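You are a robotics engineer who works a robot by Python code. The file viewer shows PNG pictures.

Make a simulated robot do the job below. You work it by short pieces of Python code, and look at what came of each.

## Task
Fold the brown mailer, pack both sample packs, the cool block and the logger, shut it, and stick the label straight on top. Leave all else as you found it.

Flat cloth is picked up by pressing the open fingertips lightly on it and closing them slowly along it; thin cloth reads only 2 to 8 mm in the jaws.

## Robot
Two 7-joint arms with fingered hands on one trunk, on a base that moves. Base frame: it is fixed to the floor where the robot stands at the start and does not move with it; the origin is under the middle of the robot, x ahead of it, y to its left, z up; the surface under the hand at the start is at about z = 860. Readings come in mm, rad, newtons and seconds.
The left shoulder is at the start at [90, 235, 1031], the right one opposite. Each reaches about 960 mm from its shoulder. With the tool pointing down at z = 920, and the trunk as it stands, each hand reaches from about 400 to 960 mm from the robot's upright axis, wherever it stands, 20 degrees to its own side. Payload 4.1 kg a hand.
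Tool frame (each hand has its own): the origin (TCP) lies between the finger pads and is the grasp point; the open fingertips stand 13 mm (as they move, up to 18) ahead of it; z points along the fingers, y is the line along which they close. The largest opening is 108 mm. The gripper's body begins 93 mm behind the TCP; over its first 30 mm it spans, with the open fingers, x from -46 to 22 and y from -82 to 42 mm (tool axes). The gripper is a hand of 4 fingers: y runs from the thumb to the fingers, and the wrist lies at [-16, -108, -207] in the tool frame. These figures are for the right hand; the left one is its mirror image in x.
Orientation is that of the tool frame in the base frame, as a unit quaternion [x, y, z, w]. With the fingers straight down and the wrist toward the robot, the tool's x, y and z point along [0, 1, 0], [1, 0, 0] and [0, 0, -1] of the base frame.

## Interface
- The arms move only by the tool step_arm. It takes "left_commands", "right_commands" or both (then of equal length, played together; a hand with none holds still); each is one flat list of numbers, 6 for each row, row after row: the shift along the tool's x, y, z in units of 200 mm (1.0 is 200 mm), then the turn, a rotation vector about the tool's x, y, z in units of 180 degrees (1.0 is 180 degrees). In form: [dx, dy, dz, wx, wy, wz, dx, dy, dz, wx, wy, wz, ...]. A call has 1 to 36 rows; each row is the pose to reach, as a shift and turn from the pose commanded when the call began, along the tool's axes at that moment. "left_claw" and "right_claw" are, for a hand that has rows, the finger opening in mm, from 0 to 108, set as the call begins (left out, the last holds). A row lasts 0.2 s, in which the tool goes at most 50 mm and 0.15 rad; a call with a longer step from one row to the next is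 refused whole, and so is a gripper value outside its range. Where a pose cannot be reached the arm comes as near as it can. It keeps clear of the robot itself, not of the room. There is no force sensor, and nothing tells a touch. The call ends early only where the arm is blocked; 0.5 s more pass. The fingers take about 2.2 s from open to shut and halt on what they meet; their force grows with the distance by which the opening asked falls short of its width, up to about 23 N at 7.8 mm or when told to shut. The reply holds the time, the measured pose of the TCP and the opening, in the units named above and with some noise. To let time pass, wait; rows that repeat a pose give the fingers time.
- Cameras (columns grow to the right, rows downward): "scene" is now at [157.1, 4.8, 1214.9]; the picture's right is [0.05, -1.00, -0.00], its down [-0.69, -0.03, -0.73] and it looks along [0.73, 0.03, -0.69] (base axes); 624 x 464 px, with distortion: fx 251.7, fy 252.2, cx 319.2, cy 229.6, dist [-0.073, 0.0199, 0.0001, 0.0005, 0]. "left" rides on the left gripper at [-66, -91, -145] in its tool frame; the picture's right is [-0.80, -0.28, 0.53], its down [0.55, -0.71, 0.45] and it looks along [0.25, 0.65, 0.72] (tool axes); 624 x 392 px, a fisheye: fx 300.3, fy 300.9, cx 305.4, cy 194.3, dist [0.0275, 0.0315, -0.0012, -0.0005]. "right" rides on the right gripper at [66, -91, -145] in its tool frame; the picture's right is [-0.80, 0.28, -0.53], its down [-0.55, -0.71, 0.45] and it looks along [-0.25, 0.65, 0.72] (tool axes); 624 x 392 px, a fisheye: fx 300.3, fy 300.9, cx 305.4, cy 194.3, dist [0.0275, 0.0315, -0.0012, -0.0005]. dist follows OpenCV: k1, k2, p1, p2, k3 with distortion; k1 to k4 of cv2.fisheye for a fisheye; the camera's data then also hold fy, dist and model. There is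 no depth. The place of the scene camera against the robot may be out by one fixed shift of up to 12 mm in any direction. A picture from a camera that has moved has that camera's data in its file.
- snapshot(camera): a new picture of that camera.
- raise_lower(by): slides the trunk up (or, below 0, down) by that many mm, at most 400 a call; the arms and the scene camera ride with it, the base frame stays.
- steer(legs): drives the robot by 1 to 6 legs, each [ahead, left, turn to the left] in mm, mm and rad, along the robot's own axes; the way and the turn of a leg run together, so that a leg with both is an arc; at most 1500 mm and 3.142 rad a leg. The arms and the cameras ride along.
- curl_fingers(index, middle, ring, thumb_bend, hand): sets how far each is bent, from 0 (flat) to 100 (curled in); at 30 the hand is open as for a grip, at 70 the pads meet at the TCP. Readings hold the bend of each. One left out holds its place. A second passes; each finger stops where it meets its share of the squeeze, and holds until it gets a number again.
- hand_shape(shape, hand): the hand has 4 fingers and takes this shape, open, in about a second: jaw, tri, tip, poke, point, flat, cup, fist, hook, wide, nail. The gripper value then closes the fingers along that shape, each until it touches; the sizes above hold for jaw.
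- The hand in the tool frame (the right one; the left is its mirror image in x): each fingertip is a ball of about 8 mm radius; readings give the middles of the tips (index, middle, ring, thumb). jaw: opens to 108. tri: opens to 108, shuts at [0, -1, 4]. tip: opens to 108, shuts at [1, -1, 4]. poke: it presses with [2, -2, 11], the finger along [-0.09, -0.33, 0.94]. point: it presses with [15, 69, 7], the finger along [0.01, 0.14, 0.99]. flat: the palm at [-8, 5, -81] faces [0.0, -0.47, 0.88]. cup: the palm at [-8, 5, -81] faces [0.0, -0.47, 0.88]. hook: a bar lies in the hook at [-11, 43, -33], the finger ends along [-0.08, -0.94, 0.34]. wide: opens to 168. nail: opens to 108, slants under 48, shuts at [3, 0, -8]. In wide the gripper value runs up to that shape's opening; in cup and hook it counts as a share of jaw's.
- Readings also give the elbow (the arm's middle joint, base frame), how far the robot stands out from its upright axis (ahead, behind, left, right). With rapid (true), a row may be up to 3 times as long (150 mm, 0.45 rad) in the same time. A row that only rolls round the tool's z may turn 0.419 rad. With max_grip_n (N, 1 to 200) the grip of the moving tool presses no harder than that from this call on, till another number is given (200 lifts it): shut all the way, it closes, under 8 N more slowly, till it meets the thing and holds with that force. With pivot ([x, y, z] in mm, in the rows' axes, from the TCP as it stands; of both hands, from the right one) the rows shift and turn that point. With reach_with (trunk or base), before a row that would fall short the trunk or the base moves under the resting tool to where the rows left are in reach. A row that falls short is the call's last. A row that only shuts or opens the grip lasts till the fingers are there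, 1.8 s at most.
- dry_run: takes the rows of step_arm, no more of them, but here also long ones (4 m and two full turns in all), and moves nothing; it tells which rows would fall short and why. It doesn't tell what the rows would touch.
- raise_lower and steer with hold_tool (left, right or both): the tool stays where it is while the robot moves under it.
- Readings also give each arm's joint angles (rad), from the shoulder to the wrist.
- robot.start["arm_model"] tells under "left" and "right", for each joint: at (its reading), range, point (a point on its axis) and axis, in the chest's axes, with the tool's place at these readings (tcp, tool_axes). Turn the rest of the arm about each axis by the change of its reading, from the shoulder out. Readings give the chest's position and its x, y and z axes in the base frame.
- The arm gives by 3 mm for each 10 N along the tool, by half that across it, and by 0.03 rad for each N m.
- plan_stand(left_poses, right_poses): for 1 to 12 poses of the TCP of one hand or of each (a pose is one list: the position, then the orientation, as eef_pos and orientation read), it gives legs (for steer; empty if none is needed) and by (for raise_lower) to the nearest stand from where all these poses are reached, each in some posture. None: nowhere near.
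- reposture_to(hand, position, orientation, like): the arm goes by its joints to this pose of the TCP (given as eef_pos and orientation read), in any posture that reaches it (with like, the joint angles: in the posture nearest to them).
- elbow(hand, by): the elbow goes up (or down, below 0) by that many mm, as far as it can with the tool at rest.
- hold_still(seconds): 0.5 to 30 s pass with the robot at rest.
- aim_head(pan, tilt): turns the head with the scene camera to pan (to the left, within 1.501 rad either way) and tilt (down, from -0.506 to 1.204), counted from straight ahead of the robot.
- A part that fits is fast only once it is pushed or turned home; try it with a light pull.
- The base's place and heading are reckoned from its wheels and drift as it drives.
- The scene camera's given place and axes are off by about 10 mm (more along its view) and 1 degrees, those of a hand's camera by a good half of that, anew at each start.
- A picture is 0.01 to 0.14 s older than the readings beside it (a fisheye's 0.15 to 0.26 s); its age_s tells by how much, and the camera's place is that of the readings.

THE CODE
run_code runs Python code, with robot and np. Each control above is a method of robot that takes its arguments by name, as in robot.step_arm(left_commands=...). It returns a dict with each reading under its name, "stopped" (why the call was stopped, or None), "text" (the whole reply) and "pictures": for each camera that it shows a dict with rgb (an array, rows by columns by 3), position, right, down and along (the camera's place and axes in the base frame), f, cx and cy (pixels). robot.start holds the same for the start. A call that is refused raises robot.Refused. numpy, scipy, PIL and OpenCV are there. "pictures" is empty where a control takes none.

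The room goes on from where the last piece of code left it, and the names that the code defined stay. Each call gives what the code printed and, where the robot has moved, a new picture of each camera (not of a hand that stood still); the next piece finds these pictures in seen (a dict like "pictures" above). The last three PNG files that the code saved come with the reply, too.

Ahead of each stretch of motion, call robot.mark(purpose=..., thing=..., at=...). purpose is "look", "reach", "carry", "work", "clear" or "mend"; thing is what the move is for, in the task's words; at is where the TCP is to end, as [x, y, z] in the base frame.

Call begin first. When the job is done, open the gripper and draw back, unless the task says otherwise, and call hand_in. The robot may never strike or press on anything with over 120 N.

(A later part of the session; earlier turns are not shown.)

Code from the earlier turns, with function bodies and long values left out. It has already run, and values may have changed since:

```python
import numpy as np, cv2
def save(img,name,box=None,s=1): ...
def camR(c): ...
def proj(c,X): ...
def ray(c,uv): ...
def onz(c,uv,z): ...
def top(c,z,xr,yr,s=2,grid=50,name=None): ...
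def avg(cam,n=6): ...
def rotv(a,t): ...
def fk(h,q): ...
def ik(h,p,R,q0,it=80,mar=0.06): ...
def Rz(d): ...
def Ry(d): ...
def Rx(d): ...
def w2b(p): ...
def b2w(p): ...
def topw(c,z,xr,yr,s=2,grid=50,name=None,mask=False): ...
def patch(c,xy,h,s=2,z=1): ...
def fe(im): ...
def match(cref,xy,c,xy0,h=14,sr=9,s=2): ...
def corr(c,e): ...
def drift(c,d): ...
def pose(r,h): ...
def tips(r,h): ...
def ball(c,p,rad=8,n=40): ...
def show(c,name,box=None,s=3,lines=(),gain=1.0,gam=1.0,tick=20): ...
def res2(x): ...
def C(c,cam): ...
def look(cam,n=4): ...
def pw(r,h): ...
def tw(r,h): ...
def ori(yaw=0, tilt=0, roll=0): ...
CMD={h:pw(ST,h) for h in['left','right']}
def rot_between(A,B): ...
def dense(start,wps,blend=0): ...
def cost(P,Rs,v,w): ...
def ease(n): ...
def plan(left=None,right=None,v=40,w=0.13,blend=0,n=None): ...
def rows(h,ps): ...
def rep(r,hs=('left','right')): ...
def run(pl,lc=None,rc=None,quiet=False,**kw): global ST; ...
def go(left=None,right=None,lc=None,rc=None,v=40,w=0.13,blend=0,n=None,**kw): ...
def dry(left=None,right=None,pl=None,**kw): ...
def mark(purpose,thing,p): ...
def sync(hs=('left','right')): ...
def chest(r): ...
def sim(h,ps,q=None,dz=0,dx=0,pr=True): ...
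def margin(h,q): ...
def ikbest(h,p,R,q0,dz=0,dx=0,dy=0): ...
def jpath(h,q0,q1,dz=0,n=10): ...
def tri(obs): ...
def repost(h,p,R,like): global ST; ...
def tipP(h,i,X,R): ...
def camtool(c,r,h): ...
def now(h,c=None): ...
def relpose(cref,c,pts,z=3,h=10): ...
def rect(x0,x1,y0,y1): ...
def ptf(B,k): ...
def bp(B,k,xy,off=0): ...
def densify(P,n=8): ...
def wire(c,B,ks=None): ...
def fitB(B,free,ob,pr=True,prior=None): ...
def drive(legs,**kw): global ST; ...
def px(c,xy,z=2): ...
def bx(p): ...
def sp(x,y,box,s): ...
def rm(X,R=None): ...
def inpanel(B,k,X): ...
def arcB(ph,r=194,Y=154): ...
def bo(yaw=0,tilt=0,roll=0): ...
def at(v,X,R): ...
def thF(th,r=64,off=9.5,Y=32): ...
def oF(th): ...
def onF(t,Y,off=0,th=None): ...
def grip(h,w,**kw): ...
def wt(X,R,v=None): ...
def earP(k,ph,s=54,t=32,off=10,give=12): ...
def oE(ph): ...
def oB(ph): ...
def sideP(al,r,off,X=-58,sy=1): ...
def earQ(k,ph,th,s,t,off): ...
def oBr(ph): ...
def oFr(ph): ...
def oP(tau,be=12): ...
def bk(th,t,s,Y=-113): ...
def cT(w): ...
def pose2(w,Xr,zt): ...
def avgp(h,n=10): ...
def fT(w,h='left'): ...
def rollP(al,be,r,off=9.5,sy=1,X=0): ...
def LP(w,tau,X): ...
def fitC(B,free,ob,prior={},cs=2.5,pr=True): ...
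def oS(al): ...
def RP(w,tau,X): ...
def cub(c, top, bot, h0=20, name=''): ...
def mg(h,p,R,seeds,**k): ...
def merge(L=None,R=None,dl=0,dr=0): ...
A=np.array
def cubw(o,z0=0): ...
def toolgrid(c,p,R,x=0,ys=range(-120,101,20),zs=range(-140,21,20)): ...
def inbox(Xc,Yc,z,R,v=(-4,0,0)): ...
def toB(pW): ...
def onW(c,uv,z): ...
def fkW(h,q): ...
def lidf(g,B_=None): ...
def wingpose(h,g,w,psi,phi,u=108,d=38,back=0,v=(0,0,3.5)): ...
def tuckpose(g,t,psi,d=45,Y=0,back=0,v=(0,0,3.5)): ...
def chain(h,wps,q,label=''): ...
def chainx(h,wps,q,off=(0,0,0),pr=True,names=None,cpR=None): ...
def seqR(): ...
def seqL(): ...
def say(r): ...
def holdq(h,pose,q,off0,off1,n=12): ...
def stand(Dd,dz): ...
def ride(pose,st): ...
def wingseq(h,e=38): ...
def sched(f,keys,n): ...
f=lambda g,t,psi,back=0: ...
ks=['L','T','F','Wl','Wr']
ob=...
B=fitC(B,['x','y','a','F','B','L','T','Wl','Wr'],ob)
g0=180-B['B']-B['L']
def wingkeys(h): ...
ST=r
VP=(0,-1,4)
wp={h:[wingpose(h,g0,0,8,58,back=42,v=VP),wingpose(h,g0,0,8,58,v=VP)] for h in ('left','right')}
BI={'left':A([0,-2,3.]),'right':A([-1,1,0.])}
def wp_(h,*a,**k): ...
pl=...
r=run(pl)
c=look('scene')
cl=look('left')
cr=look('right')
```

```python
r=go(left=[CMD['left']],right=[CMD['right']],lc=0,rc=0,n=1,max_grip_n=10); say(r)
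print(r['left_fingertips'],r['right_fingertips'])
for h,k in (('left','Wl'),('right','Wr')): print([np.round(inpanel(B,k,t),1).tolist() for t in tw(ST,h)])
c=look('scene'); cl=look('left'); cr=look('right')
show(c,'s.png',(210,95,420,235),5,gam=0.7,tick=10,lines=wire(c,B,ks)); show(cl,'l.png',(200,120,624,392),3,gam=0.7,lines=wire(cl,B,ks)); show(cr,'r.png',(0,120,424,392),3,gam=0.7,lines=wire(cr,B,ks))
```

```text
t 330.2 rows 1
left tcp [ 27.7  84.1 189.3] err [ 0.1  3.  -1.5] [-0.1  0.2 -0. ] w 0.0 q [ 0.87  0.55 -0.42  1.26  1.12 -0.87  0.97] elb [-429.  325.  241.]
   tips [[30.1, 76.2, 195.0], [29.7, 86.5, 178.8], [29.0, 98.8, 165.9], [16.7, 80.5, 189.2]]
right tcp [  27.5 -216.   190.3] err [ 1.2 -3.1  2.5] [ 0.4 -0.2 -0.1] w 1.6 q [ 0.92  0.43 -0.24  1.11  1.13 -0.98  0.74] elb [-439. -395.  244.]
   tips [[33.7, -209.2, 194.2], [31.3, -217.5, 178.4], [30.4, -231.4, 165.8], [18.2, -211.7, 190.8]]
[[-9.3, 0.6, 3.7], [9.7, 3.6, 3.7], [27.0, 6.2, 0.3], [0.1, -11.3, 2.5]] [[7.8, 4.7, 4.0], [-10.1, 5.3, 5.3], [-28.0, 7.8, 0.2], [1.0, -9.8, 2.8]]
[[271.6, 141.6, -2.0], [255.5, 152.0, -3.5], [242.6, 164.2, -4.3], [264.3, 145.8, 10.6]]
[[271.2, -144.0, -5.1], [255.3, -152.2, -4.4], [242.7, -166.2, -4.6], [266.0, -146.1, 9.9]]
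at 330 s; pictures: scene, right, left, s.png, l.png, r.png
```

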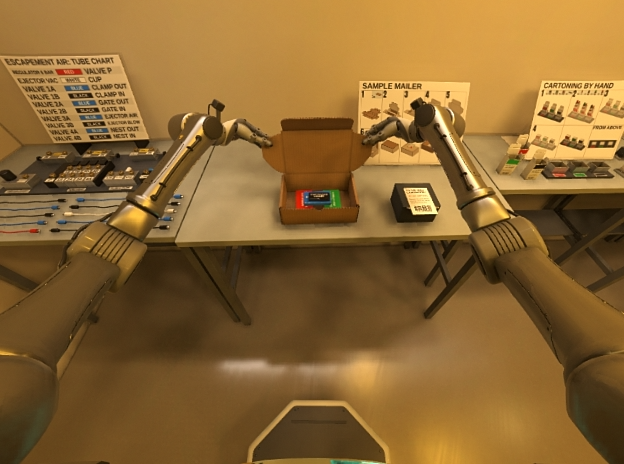

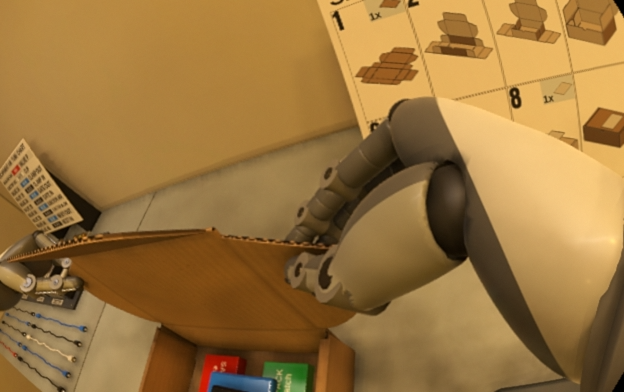

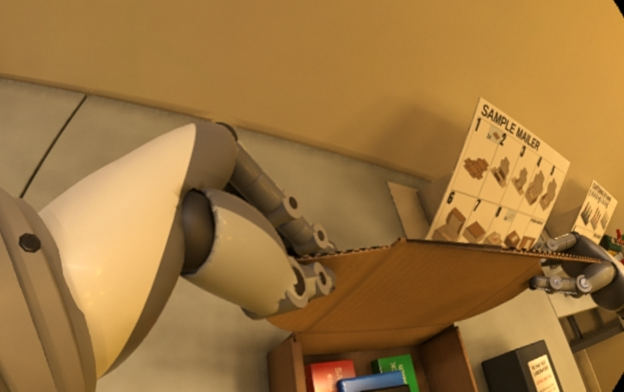

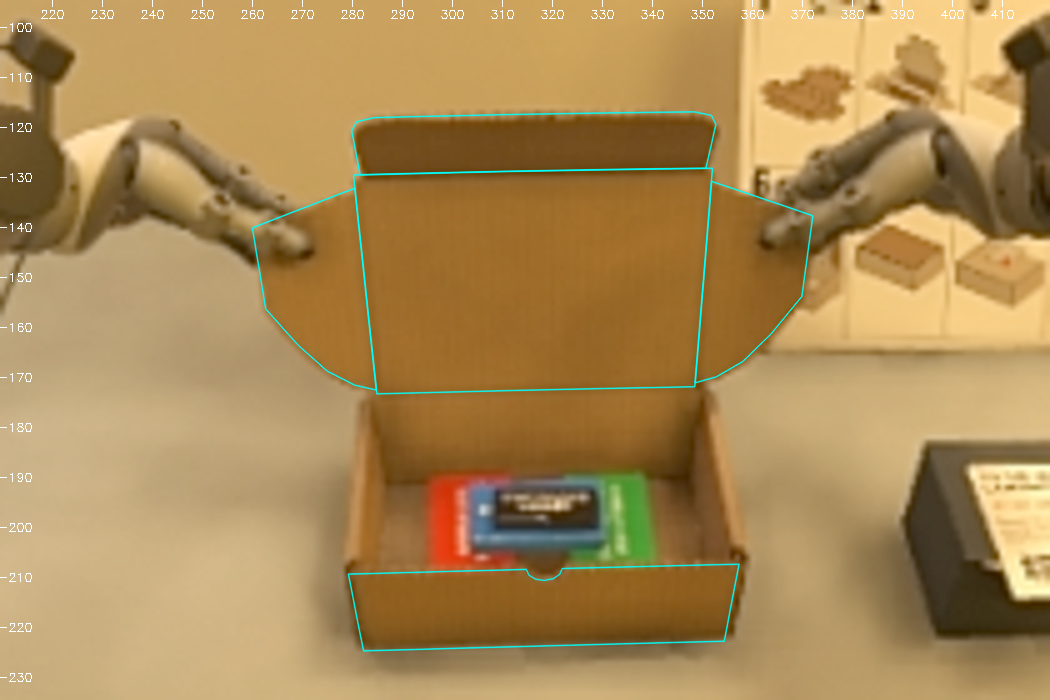

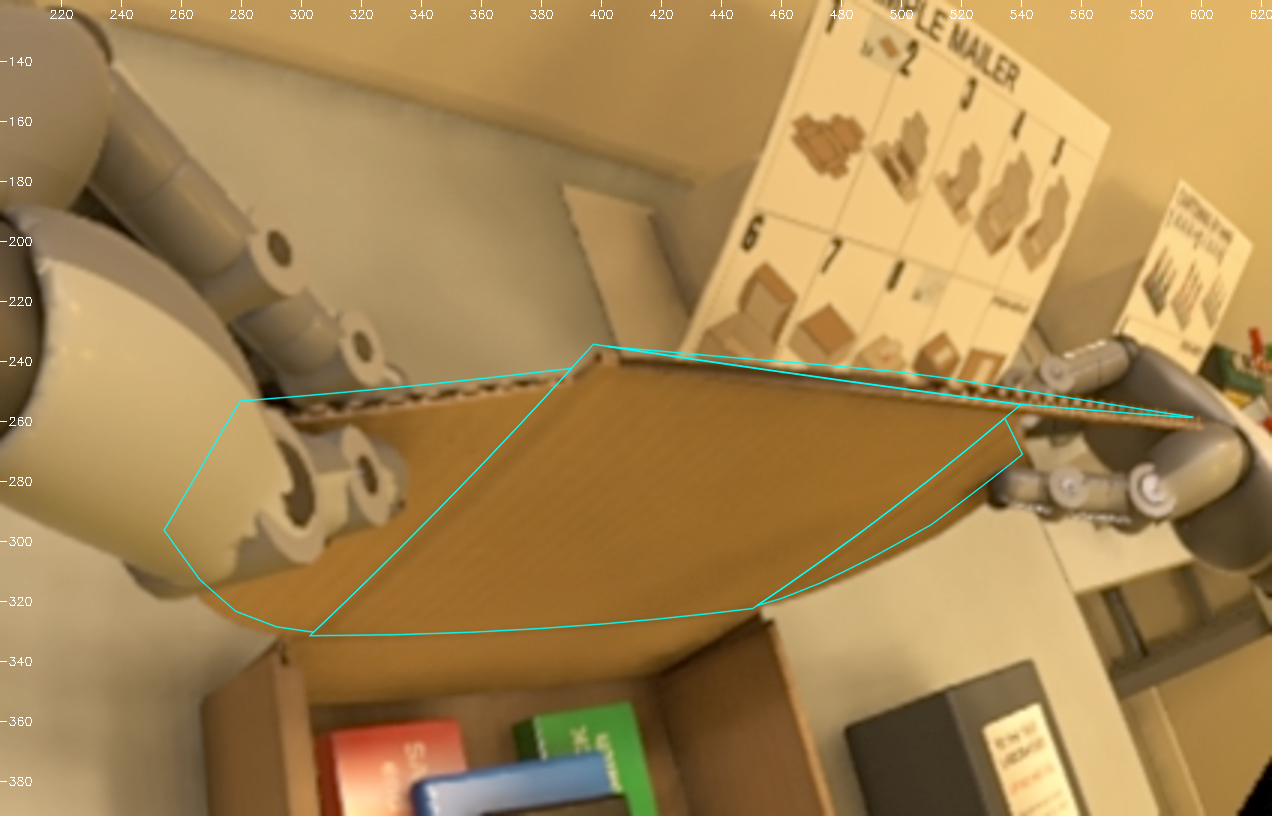

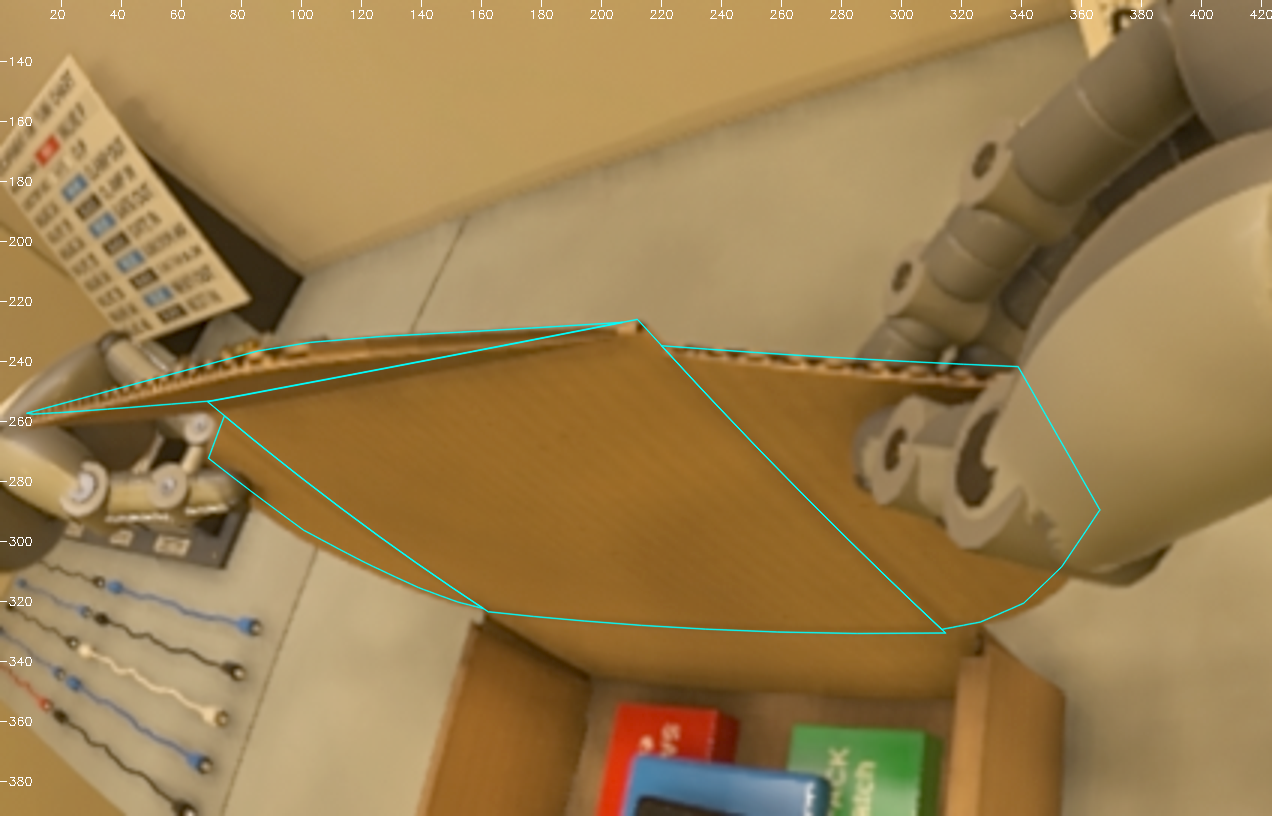

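```python
UD={'left':(110,39),'right':(111,39.5)}; VV={'left':(0,-4,3.3),'right':(0,-2.5,3.7)}
BI={}
for h in ('left','right'):
    BI[h]=CMD[h][0]-pw(ST,h)[0]
def wp_(h,g,w,psi,phi,back=0):
    p,R=wingpose(h,g,w,psi,phi,u=UD[h][0],d=UD[h][1],v=VV[h],back=back); return p+BI[h],R
for h in BI: print(h,BI[h].round(1),(wp_(h,95.5,1,8,58)[0]-CMD[h][0]).round(1))
keys=[(95.5,1,8,58),(95,20,26,58),(93,44,44,58),(89,70,56,56),(82,96,63,53),(72,97,63,49)]
pl={h:sched(lambda *k: wp_(h,*k),keys,15) for h in ('left','right')}
for a,b in zip(pl['left'],pl['right']): print(a[0].round(),b[0].round())
full={h:pl[h]+sched(lambda *k: wp_(h,*k),[(72,97,63,49),(45,97,63,38)],6) for h in pl}
dry(pl=full)
for h in pl: sim(h,full[h],A(ST[h+'_joint angles']))
```

```text
left [-0.1 -3.   1.5] [ 0.  -0.2  0.1]
right [-1.2  3.1 -2.5] [-1.5  0.6  0.5]
[ 23.  81. 191.] [  20. -212.  189.]
[ 18.  80. 192.] [  15. -212.  189.]
[ 13.  80. 192.] [  10. -210.  190.]
[  6.  78. 193.] [   3. -208.  190.]
[ -0.  75. 193.] [  -3. -205.  190.]
[ -6.  71. 193.] [  -9. -202.  190.]
[-13.  67. 193.] [ -16. -197.  190.]
[-19.  62. 192.] [ -22. -192.  189.]
[-25.  57. 191.] [ -28. -187.  188.]
[-31.  51. 189.] [ -34. -181.  187.]
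[-36.  45. 187.] [ -39. -175.  185.]
[-41.  39. 185.] [ -43. -169.  182.]
[-47.  39. 182.] [ -50. -168.  179.]
[-52.  39. 178.] [ -55. -168.  175.]
[-58.  39. 175.] [ -61. -168.  171.]
21 every row is in reach
left fingertips at the last pose, as now bent (base frame): [[486.0, 346.0, 1000.0], [484.0, 355.0, 984.0], [479.0, 363.0, 969.0], [482.0, 337.0, 988.0]]
right fingertips at the last pose, as now bent (base frame): [[521.0, 145.0, 998.0], [523.0, 139.0, 982.0], [521.0, 127.0, 966.0], [514.0, 154.0, 987.0]]
left worst 0.1 q [ 0.41  0.19 -0.67  1.39 -1.24 -1.08  2.8 ] elbow [-569.  228.   80.]
right worst 0.1 q [ 0.33  0.07 -0.48  1.37 -1.4  -0.83  2.78] elbow [-616. -292.   66.]
at 330 s; pictures: scene
```

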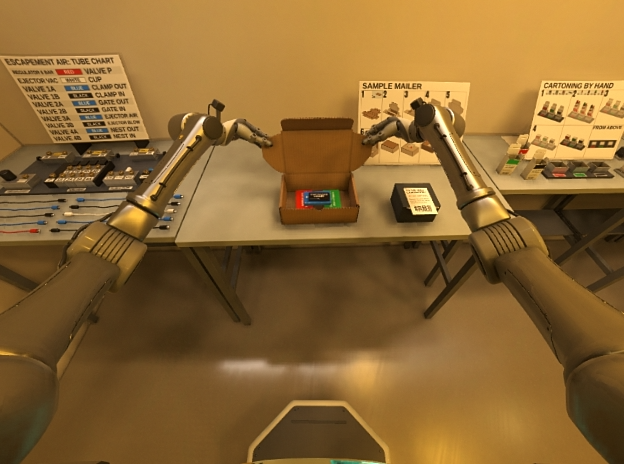

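```python
mark('work','mailer wings',pl['right'][11][0])
r=run({h:pl[h][:12] for h in pl}); say(r)
print(r['left_fingertips'],r['right_fingertips'])
Bq=dict(B); Bq.update(L=180-B['B']-82,Wl=93,Wr=93)
c=look('scene',6); cl=look('left',6); cr=look('right',6)
show(c,'s.png',(230,100,400,245),7,gam=0.7,tick=10,lines=wire(c,Bq,ks)); show(cl,'l.png',(200,80,624,392),3,gam=0.6,lines=wire(cl,Bq,ks)); show(cr,'r.png',(0,80,424,392),3,gam=0.6,lines=wire(cr,Bq,ks))
```

```text
t 333.1 rows 12
left tcp [-43.3  43.8 188.6] err [-2.8  4.4  3.2] [-0.1 -0.4  0.9] w 0.0 q [ 0.62  0.2  -0.59  1.58 -0.52 -1.32  2.26] elb [-496.  218.  126.]
   tips [[-32.6, 44.3, 193.8], [-43.0, 48.5, 177.6], [-52.4, 55.9, 165.6], [-46.5, 32.4, 187.3]]
right tcp [ -44.2 -175.4  188.6] err [-0.7 -6.7  6.2] [ 0.5 -0.5 -1.2] w 1.5 q [ 0.63  0.2  -0.58  1.57 -0.48 -1.25  2.23] elb [-519. -328.  130.]
   tips [[-32.8, -179.4, 194.6], [-41.3, -181.8, 177.5], [-53.5, -190.4, 165.2], [-45.7, -165.3, 187.5]]
[[-8.9, 5.5, 5.8], [10.7, 3.7, 4.0], [27.0, 5.5, -0.2], [-0.6, -11.7, 2.1]] [[9.0, 8.8, 4.8], [-10.1, 6.4, 5.5], [-28.1, 8.1, -1.3], [1.0, -9.8, 2.8]]
at 333 s; pictures: scene, right, left, s.png, l.png, r.png
```

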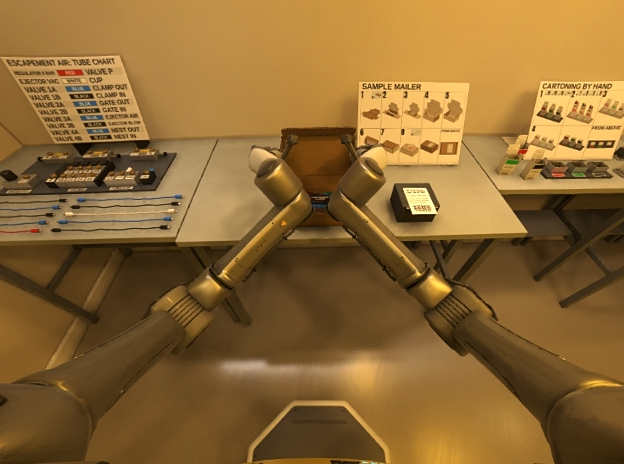

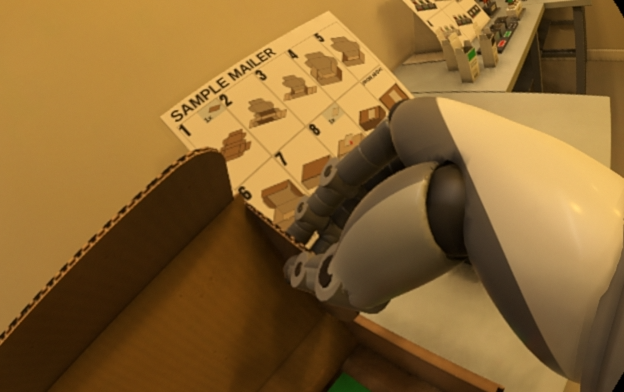

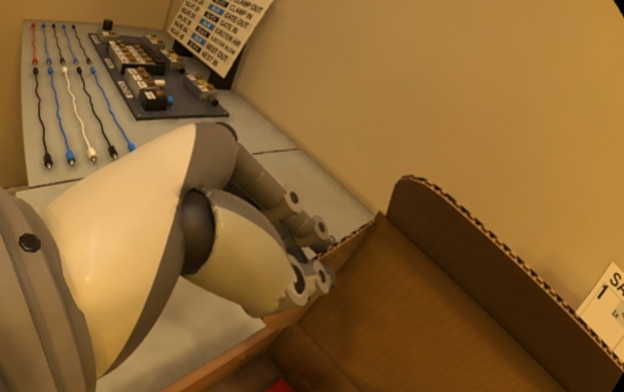

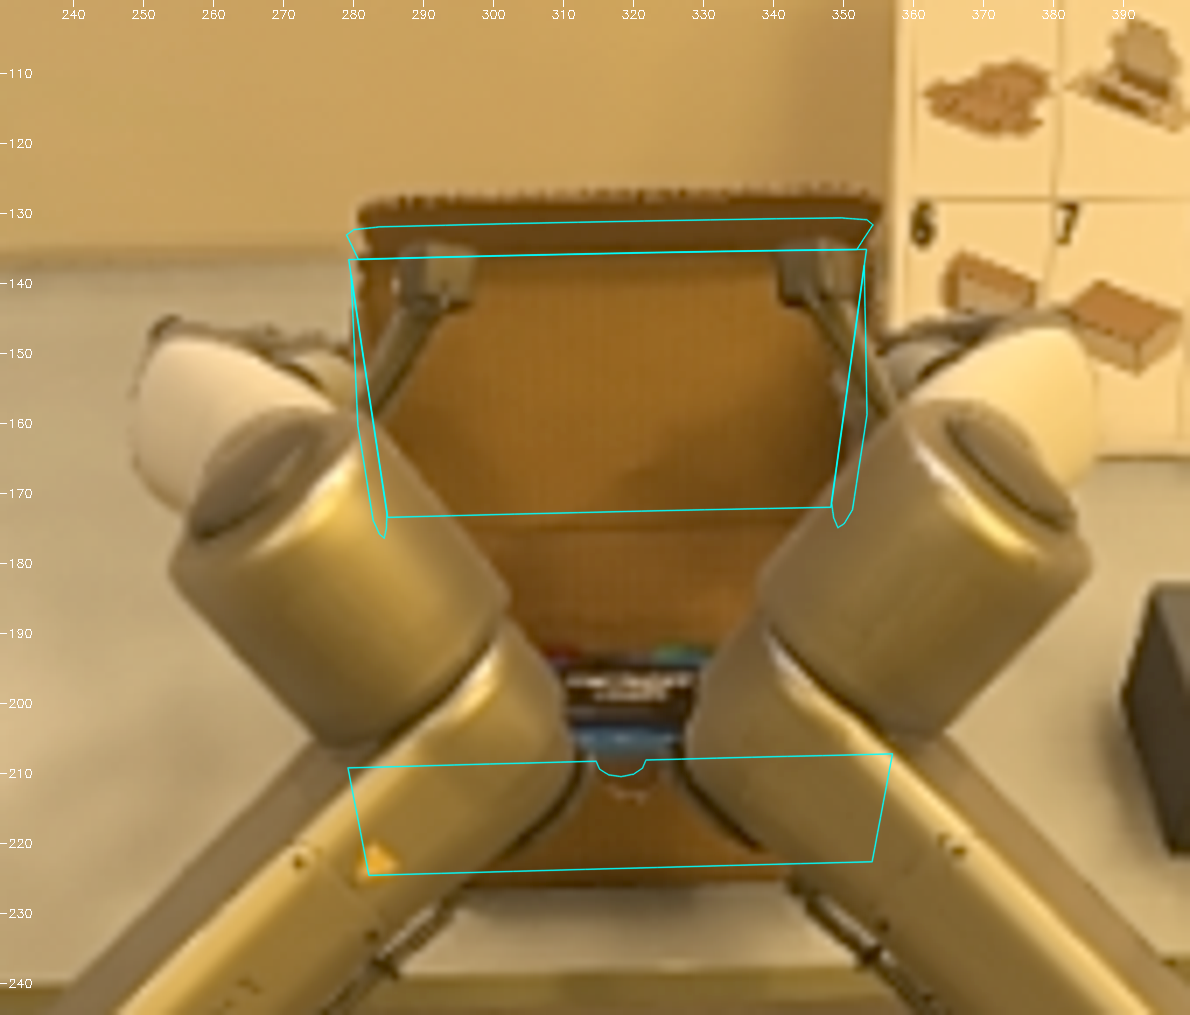

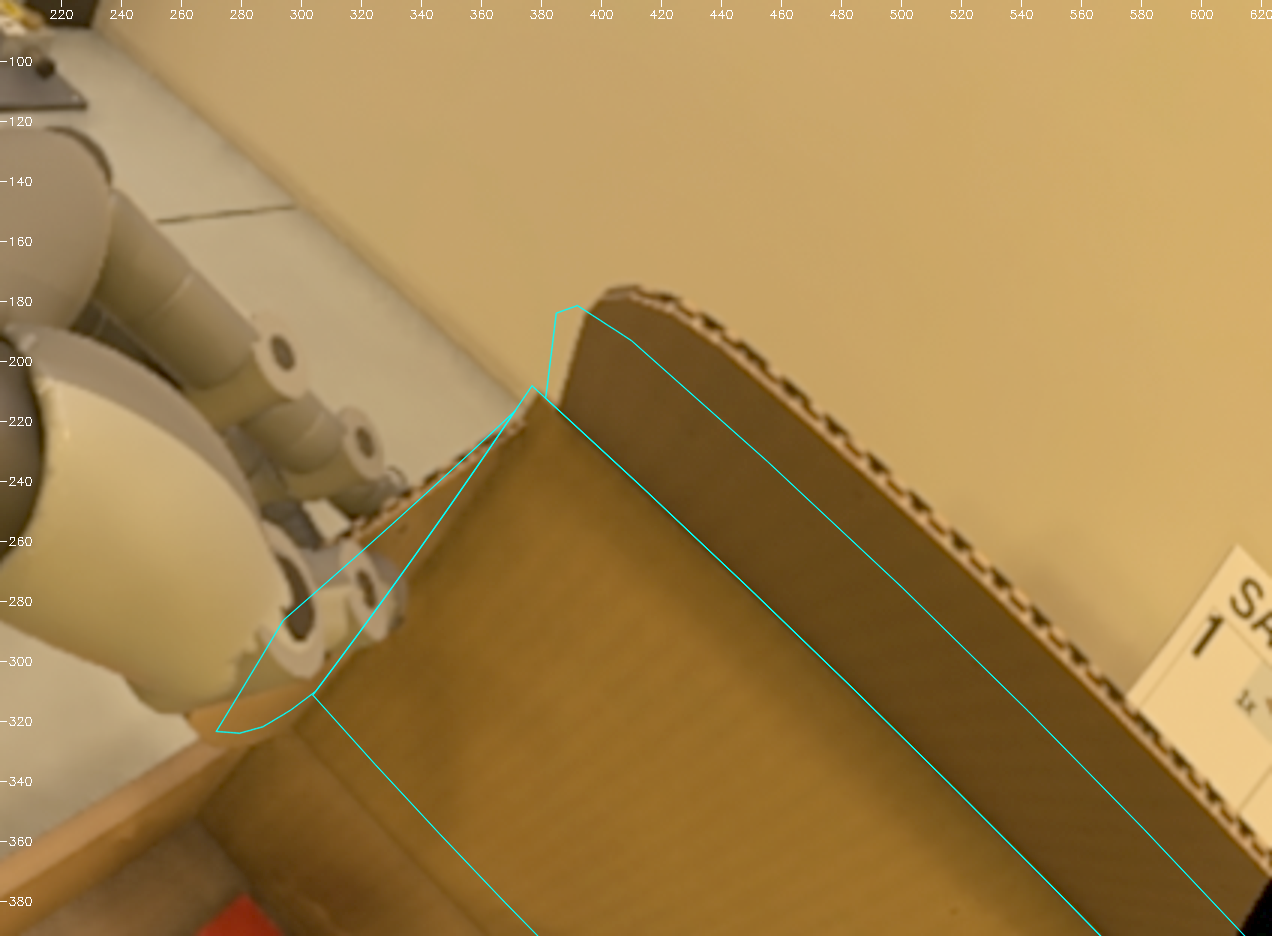

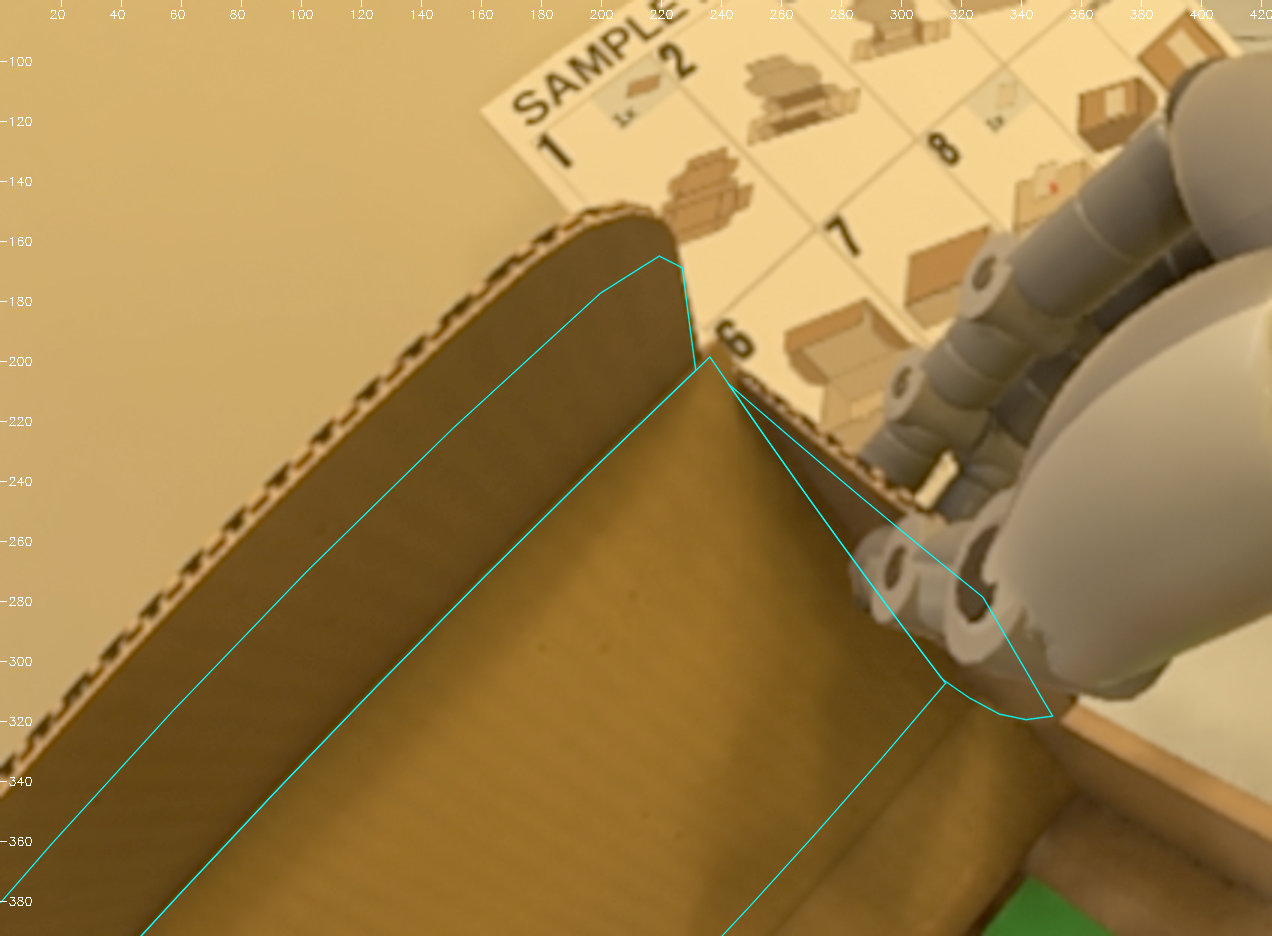

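```python
show(cl,'l.png',(150,190,410,392),5,gam=0.5,tick=10); show(cr,'r.png',(210,175,520,392),4,gam=0.5,tick=10)
cp,cR=chest(ST); Ls=[]
for h in ('left','right'):
    f_=fk(h,A(ST[h+'_joint angles'])); P=cp+cR@f_[2][5]; ax=cR@f_[3][5]; P5=cp+cR@f_[2][4]; a5=cR@f_[3][4]; print(h,P.round(),ax.round(2),P5.round(),a5.round(2),(cp+cR@f_[2][6]).round())
    Ls.append(A([np.ravel(proj(c,w2b(P+ax*t))) for t in (-100,-50,0,50,100)]))
    Ls.append(A([np.ravel(proj(c,w2b(P5+a5*t))) for t in (0,100,200,250)]))
show(c,'s.png',(200,110,440,300),5,gam=0.7,tick=10,lines=Ls)
```

```text
left [-267.   24.  273.] [-0.16 -0.55 -0.82] [-416.  147.  141.] [-0.61  0.71 -0.35] [-218.   38.  254.]
right [-268. -155.  272.] [ 0.14 -0.58  0.81] [-429. -263.  142.] [0.68 0.65 0.35] [-219. -169.  253.]
at 333 s; pictures: l.png, r.png, s.png
```

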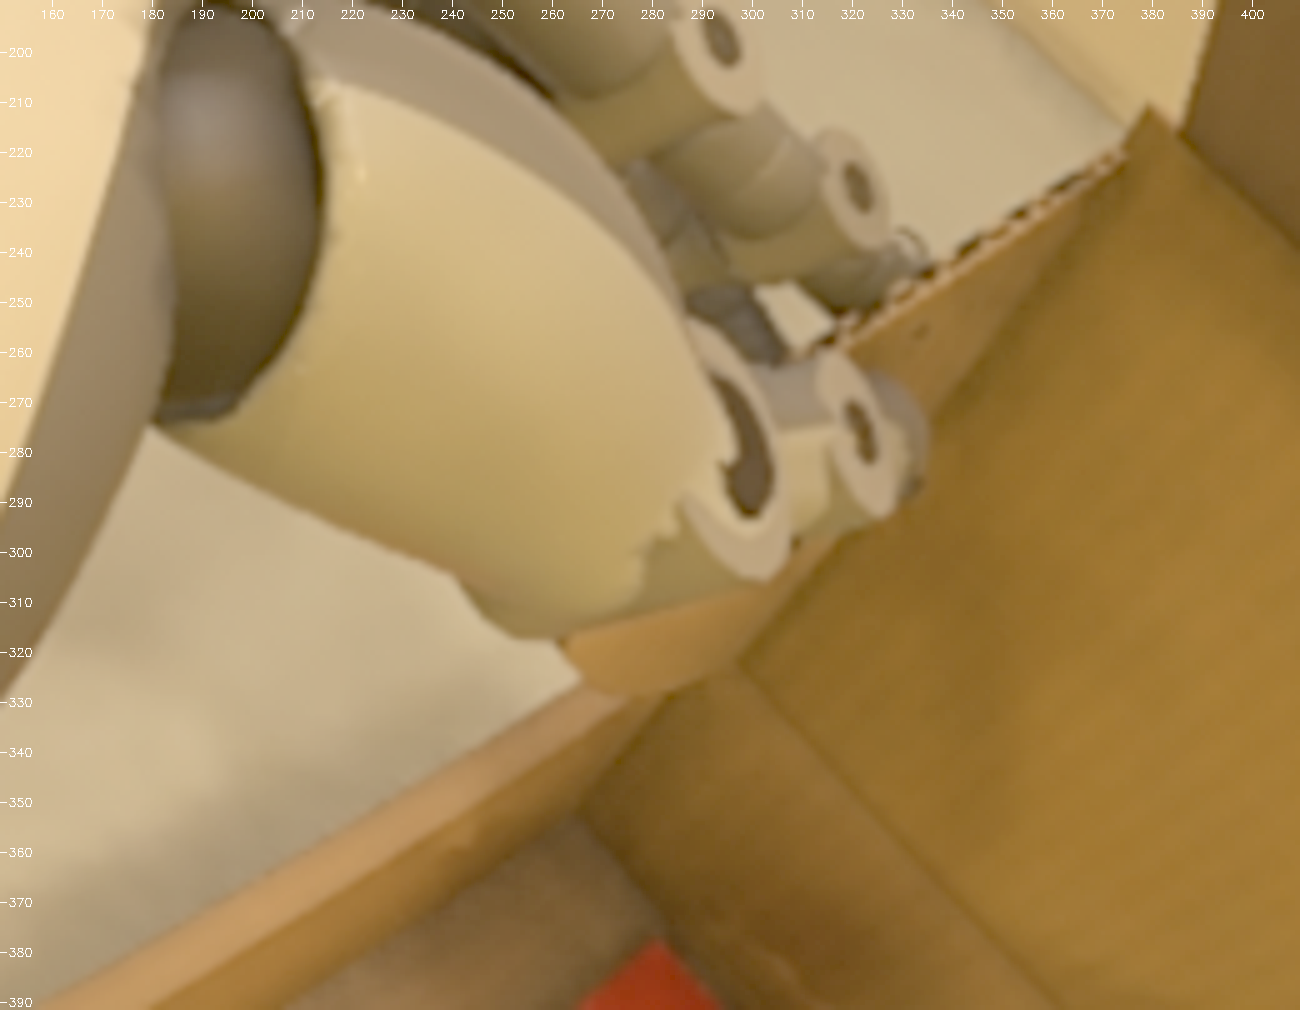

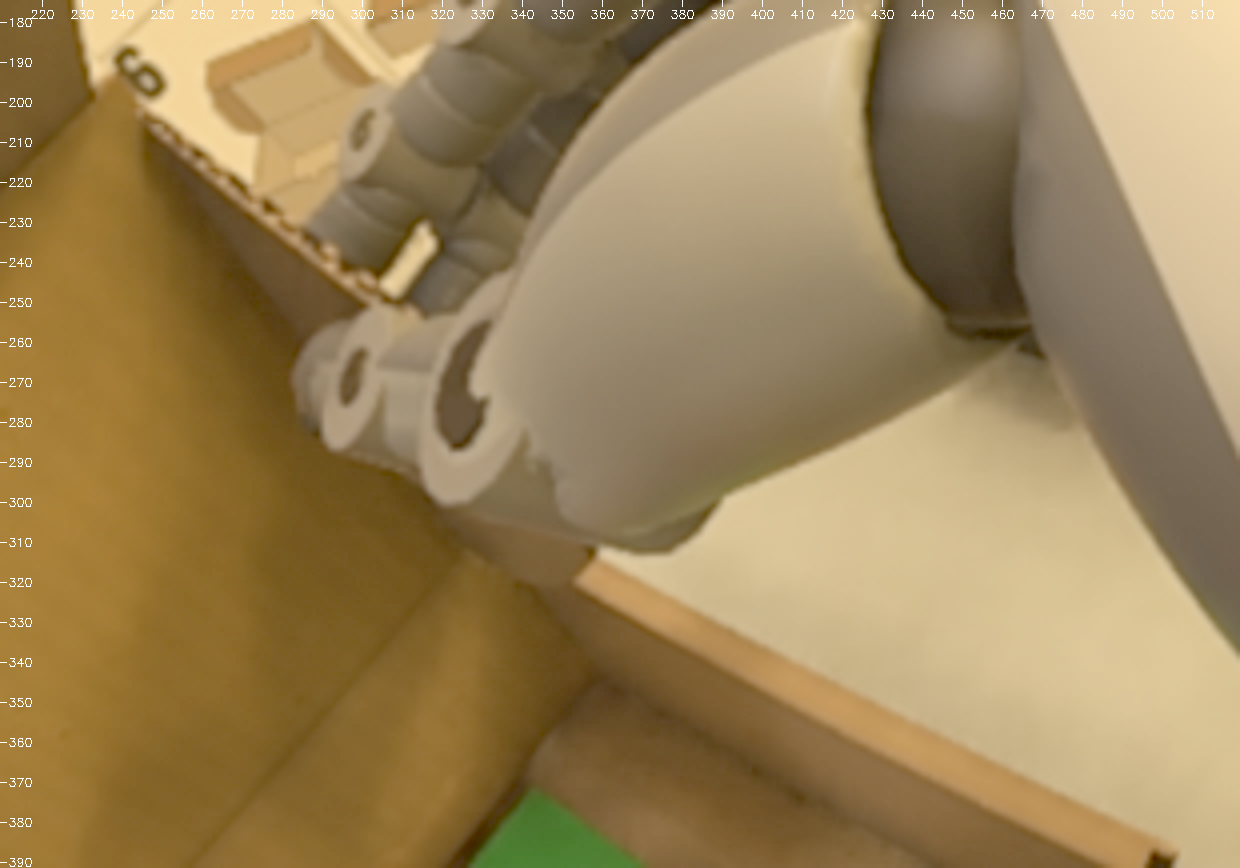

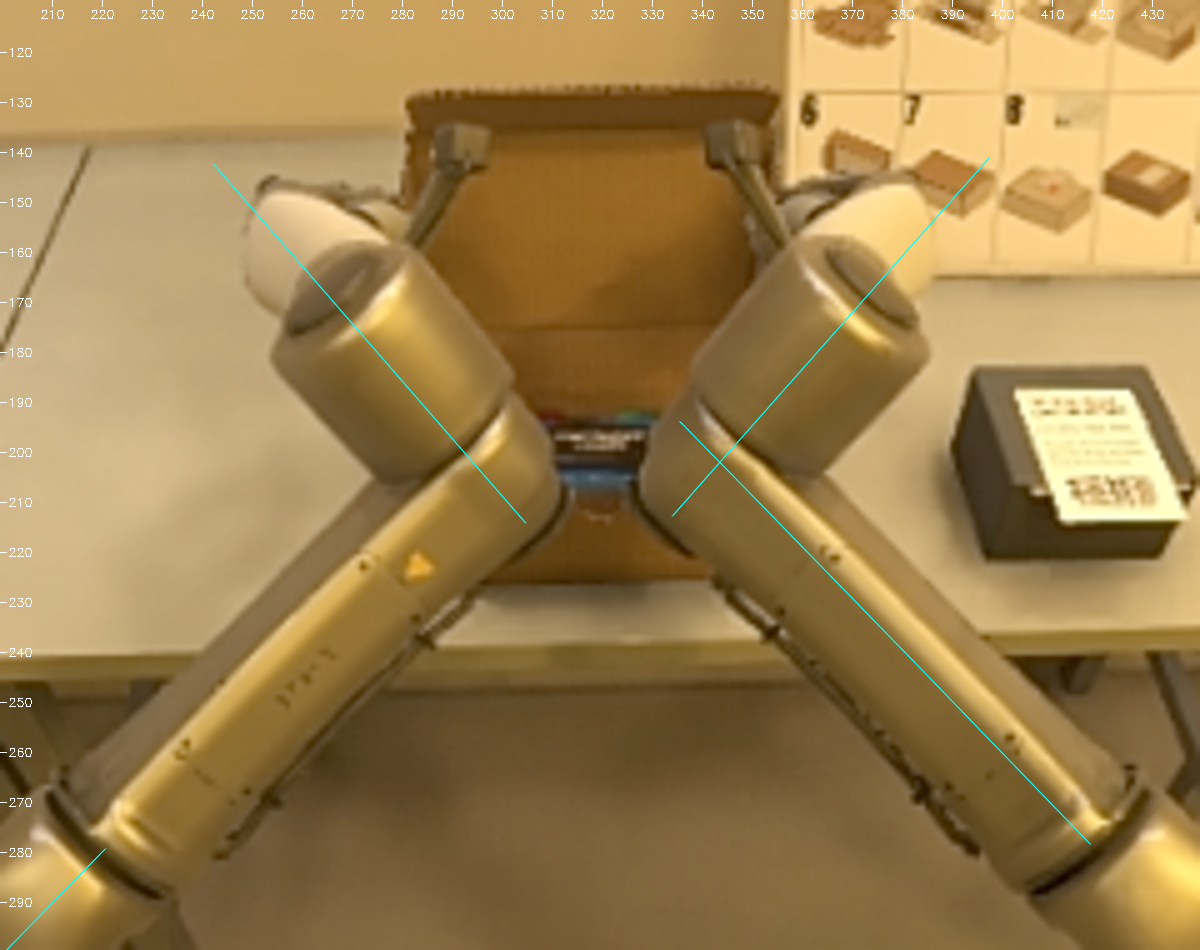

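```python
ob=[(c,'T',(370,0),(318,127.6)),(c,'T',(356,101),(280.6,130.3)),(c,'T',(356,-101),(355.6,129)),(c,'L',(154,0),(319,174.8)),(c,'base',(-79,0),(319.3,225.6)),(c,'F',(-142,0),(319.4,213.5)),
(cl,'L',(303,107),(379.5,210.5)),(cl,'L',(155,105.5),(297,321.5)),(cl,'base',(76,110.7),(265,352.5)),(cl,'Wl',(218,172),(266.5,326)),(cl,'Wl',(295,107),(375,220)),(cl,'T',(370,87),(425,179.5)),
(cr,'L',(303,-107),(237.5,193)),(cr,'L',(155,-105.5),(326,313)),(cr,'base',(76,-110.7),(358,344)),(cr,'Wr',(218,-172),(353,319.5)),(cr,'Wr',(295,-107),(244.5,202.5)),(cr,'Pr',(-75.5,-196.6),(500,387.5)),(cr,'T',(370,-87),(190,152))]
Bq.update(x=-82,L=8)
B1=fitC(Bq,['x','y','a','B','L','T','Wl','Wr'],ob); print(180-B1['B']-B1['L'])
for h,k in (('left','Wl'),('right','Wr')): print([np.round(inpanel(B1,k,t),1).tolist() for t in tw(ST,h)])
show(cl,'l.png',(150,190,410,392),5,gam=0.5,tick=10,lines=wire(cl,B1,['L','Wl','Pl','B'])); show(cr,'r.png',(210,175,520,392),4,gam=0.5,tick=10,lines=wire(cr,B1,['L','Wr','Pr','B']))
```

```text
{'x': -81.3, 'y': -69.6, 'a': 1.0, 'B': 86.5, 'L': 5.4, 'T': 41.0, 'Wl': 90.8, 'Wr': 98.5} z 1.8 cam [('scene', array([-0.7,  0.1,  1.8])), ('left', array([-1.4, -0.7,  2. ])), ('right', array([2.4, 0.6, 0.1]))] res [ 0.1 -0.4 -0.3 -0.1 -0.4 -0.9 -1.4  0.6  0.9  1.3  0.9 -0.1  0.4 -0.1 -0.6 -0.5 -1.7 -1.8 -0.   0.  -1.4 -1.   4.6  3.9  0.2 -0.4 -0.4 -1.3  1.5 -1.6  0.7  0.7 -0.1
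 -0.5 -1.   0.9 -0.2  0.5]
88.01408716581534
[[270.2, 133.8, -6.4], [254.3, 144.7, -10.9], [242.6, 154.2, -18.6], [264.2, 148.3, 5.1]]
[[271.1, -137.1, -8.1], [254.3, -145.8, -11.8], [242.5, -157.2, -21.9], [264.5, -152.0, 4.0]]
at 333 s; pictures: l.png, r.png
```

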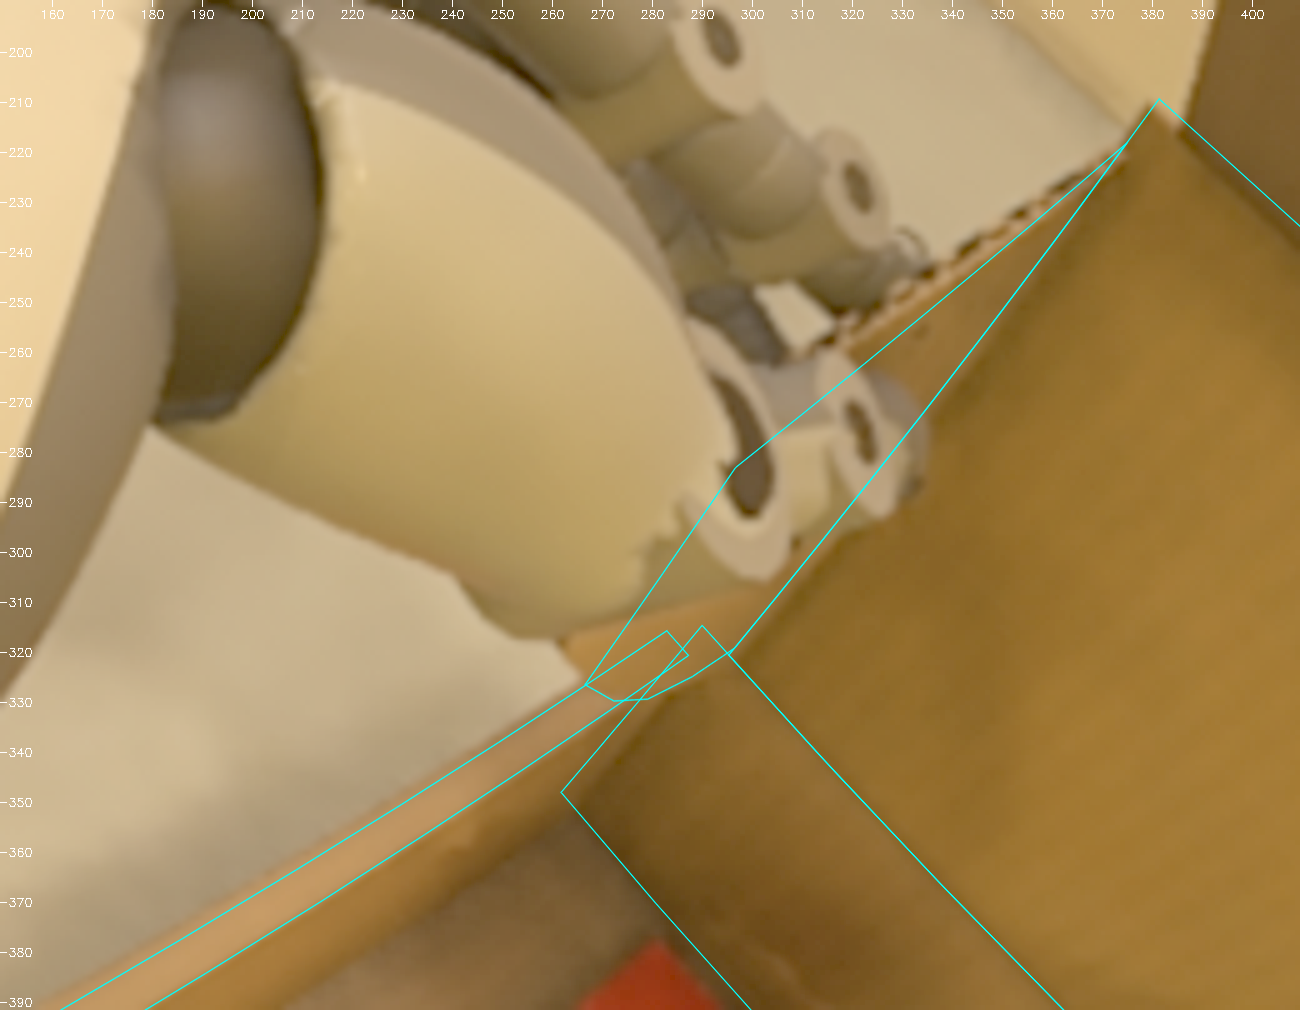

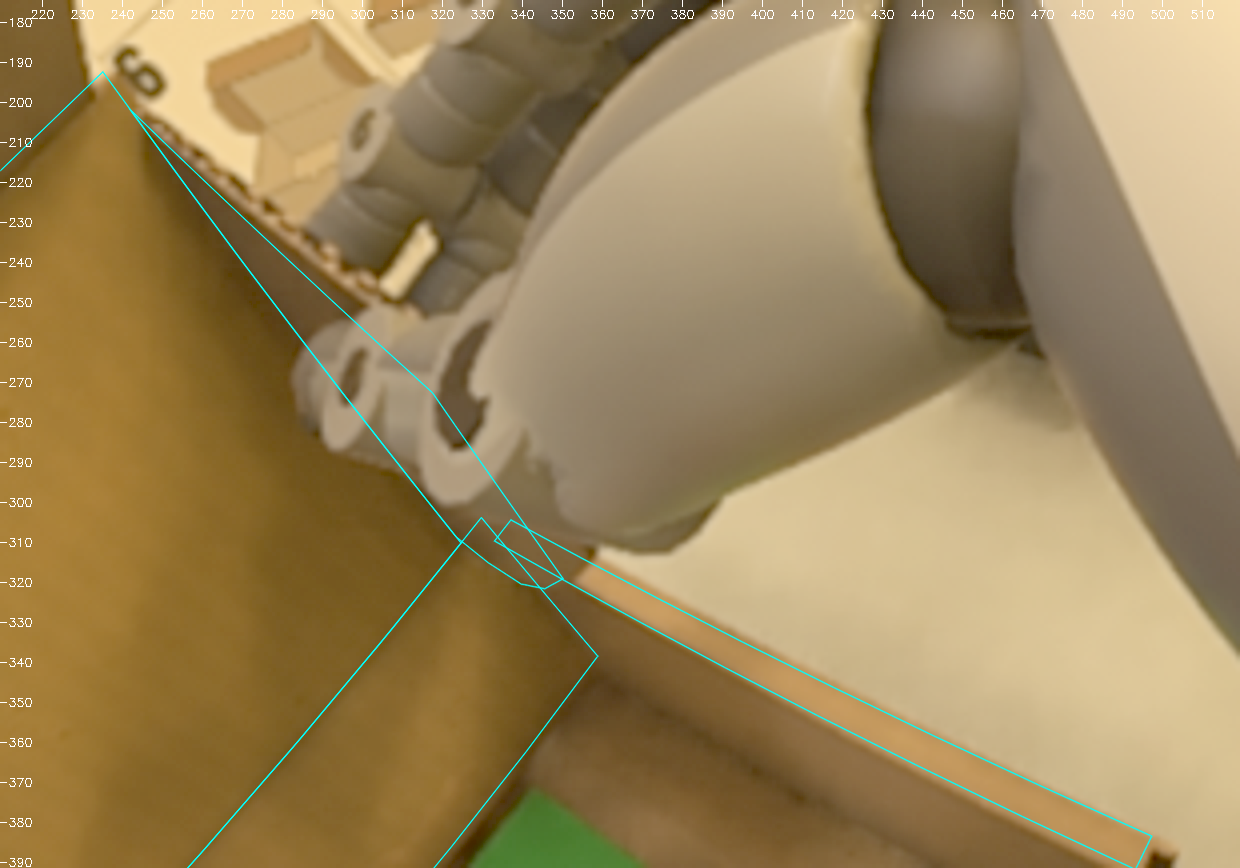

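```python
def edge_dist(cc,Bx,k,xy0,xy1,uv):
    P=A([np.ravel(proj(cc,w2b(np.ravel(bp(Bx,k,tuple(A(xy0)+(A(xy1)-A(xy0))*t)))))) for t in np.linspace(0,1,60)])
    return np.linalg.norm(P-A(uv),axis=1).min()
for k,cc,s,uv,uv0,uv2 in [('Wl',cl,1,(313,258.5),(375,219.5),(261,318.5)),('Wr',cr,-1,(300,246),(244.5,202.5),(358.5,311))]:
    off=A(uv0)-np.ravel(proj(cc,w2b(np.ravel(bp(B1,k,(295,107*s))))))
    for w in (78,81,84,87,90,93,96):
        Bx=dict(B1); Bx[k]=w
        print(k,w,round(edge_dist(cc,Bx,k,(295,107*s),(272,172*s),A(uv)-off),1),round(edge_dist(cc,Bx,k,(272,172*s),(218,172*s),A(uv2)-off),1),np.ravel(proj(cc,w2b(np.ravel(bp(Bx,k,(218,172*s)))))).round())
def gap(qs):
    cp,cR=chest(ST); E={}
    for h in qs:
        f_=fk(h,qs[h]); P=cp+cR@f_[2][5]; ax=cR@f_[3][5]*(1 if h=='left' else -1)
        E[h]=[(P+ax*t) for t in np.linspace(-20,88,7)],ax
    # inner-most Y of the housings
    yl=min(p[1] for p in E['left'][0])-33*np.sqrt(1-E['left'][1][1]**2); yr=max(p[1] for p in E['right'][0])+33*np.sqrt(1-E['right'][1][1]**2)
    return yl-yr
print(gap({h:A(ST[h+'_joint angles']) for h in ('left','right')}))
```

```text
Wl 78 8.1 10.1 [255. 309.]
Wl 81 4.1 5.4 [257. 313.]
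Wl 84 0.2 0.9 [260. 317.]
Wl 87 4.5 3.8 [263. 322.]
Wl 90 8.9 8.7 [266. 325.]
Wl 93 13.3 13.7 [269. 329.]
Wl 96 17.9 19.0 [273. 333.]
Wr 78 21.2 24.1 [370. 291.]
Wr 81 17.7 19.4 [368. 295.]
Wr 84 14.0 14.5 [365. 299.]
Wr 87 10.0 9.6 [363. 304.]
Wr 90 5.8 4.7 [360. 308.]
Wr 93 1.6 0.4 [357. 312.]
Wr 96 3.0 5.4 [353. 316.]
25.219134275153003
at 333 s; pictures: none, as the robot has not moved
```

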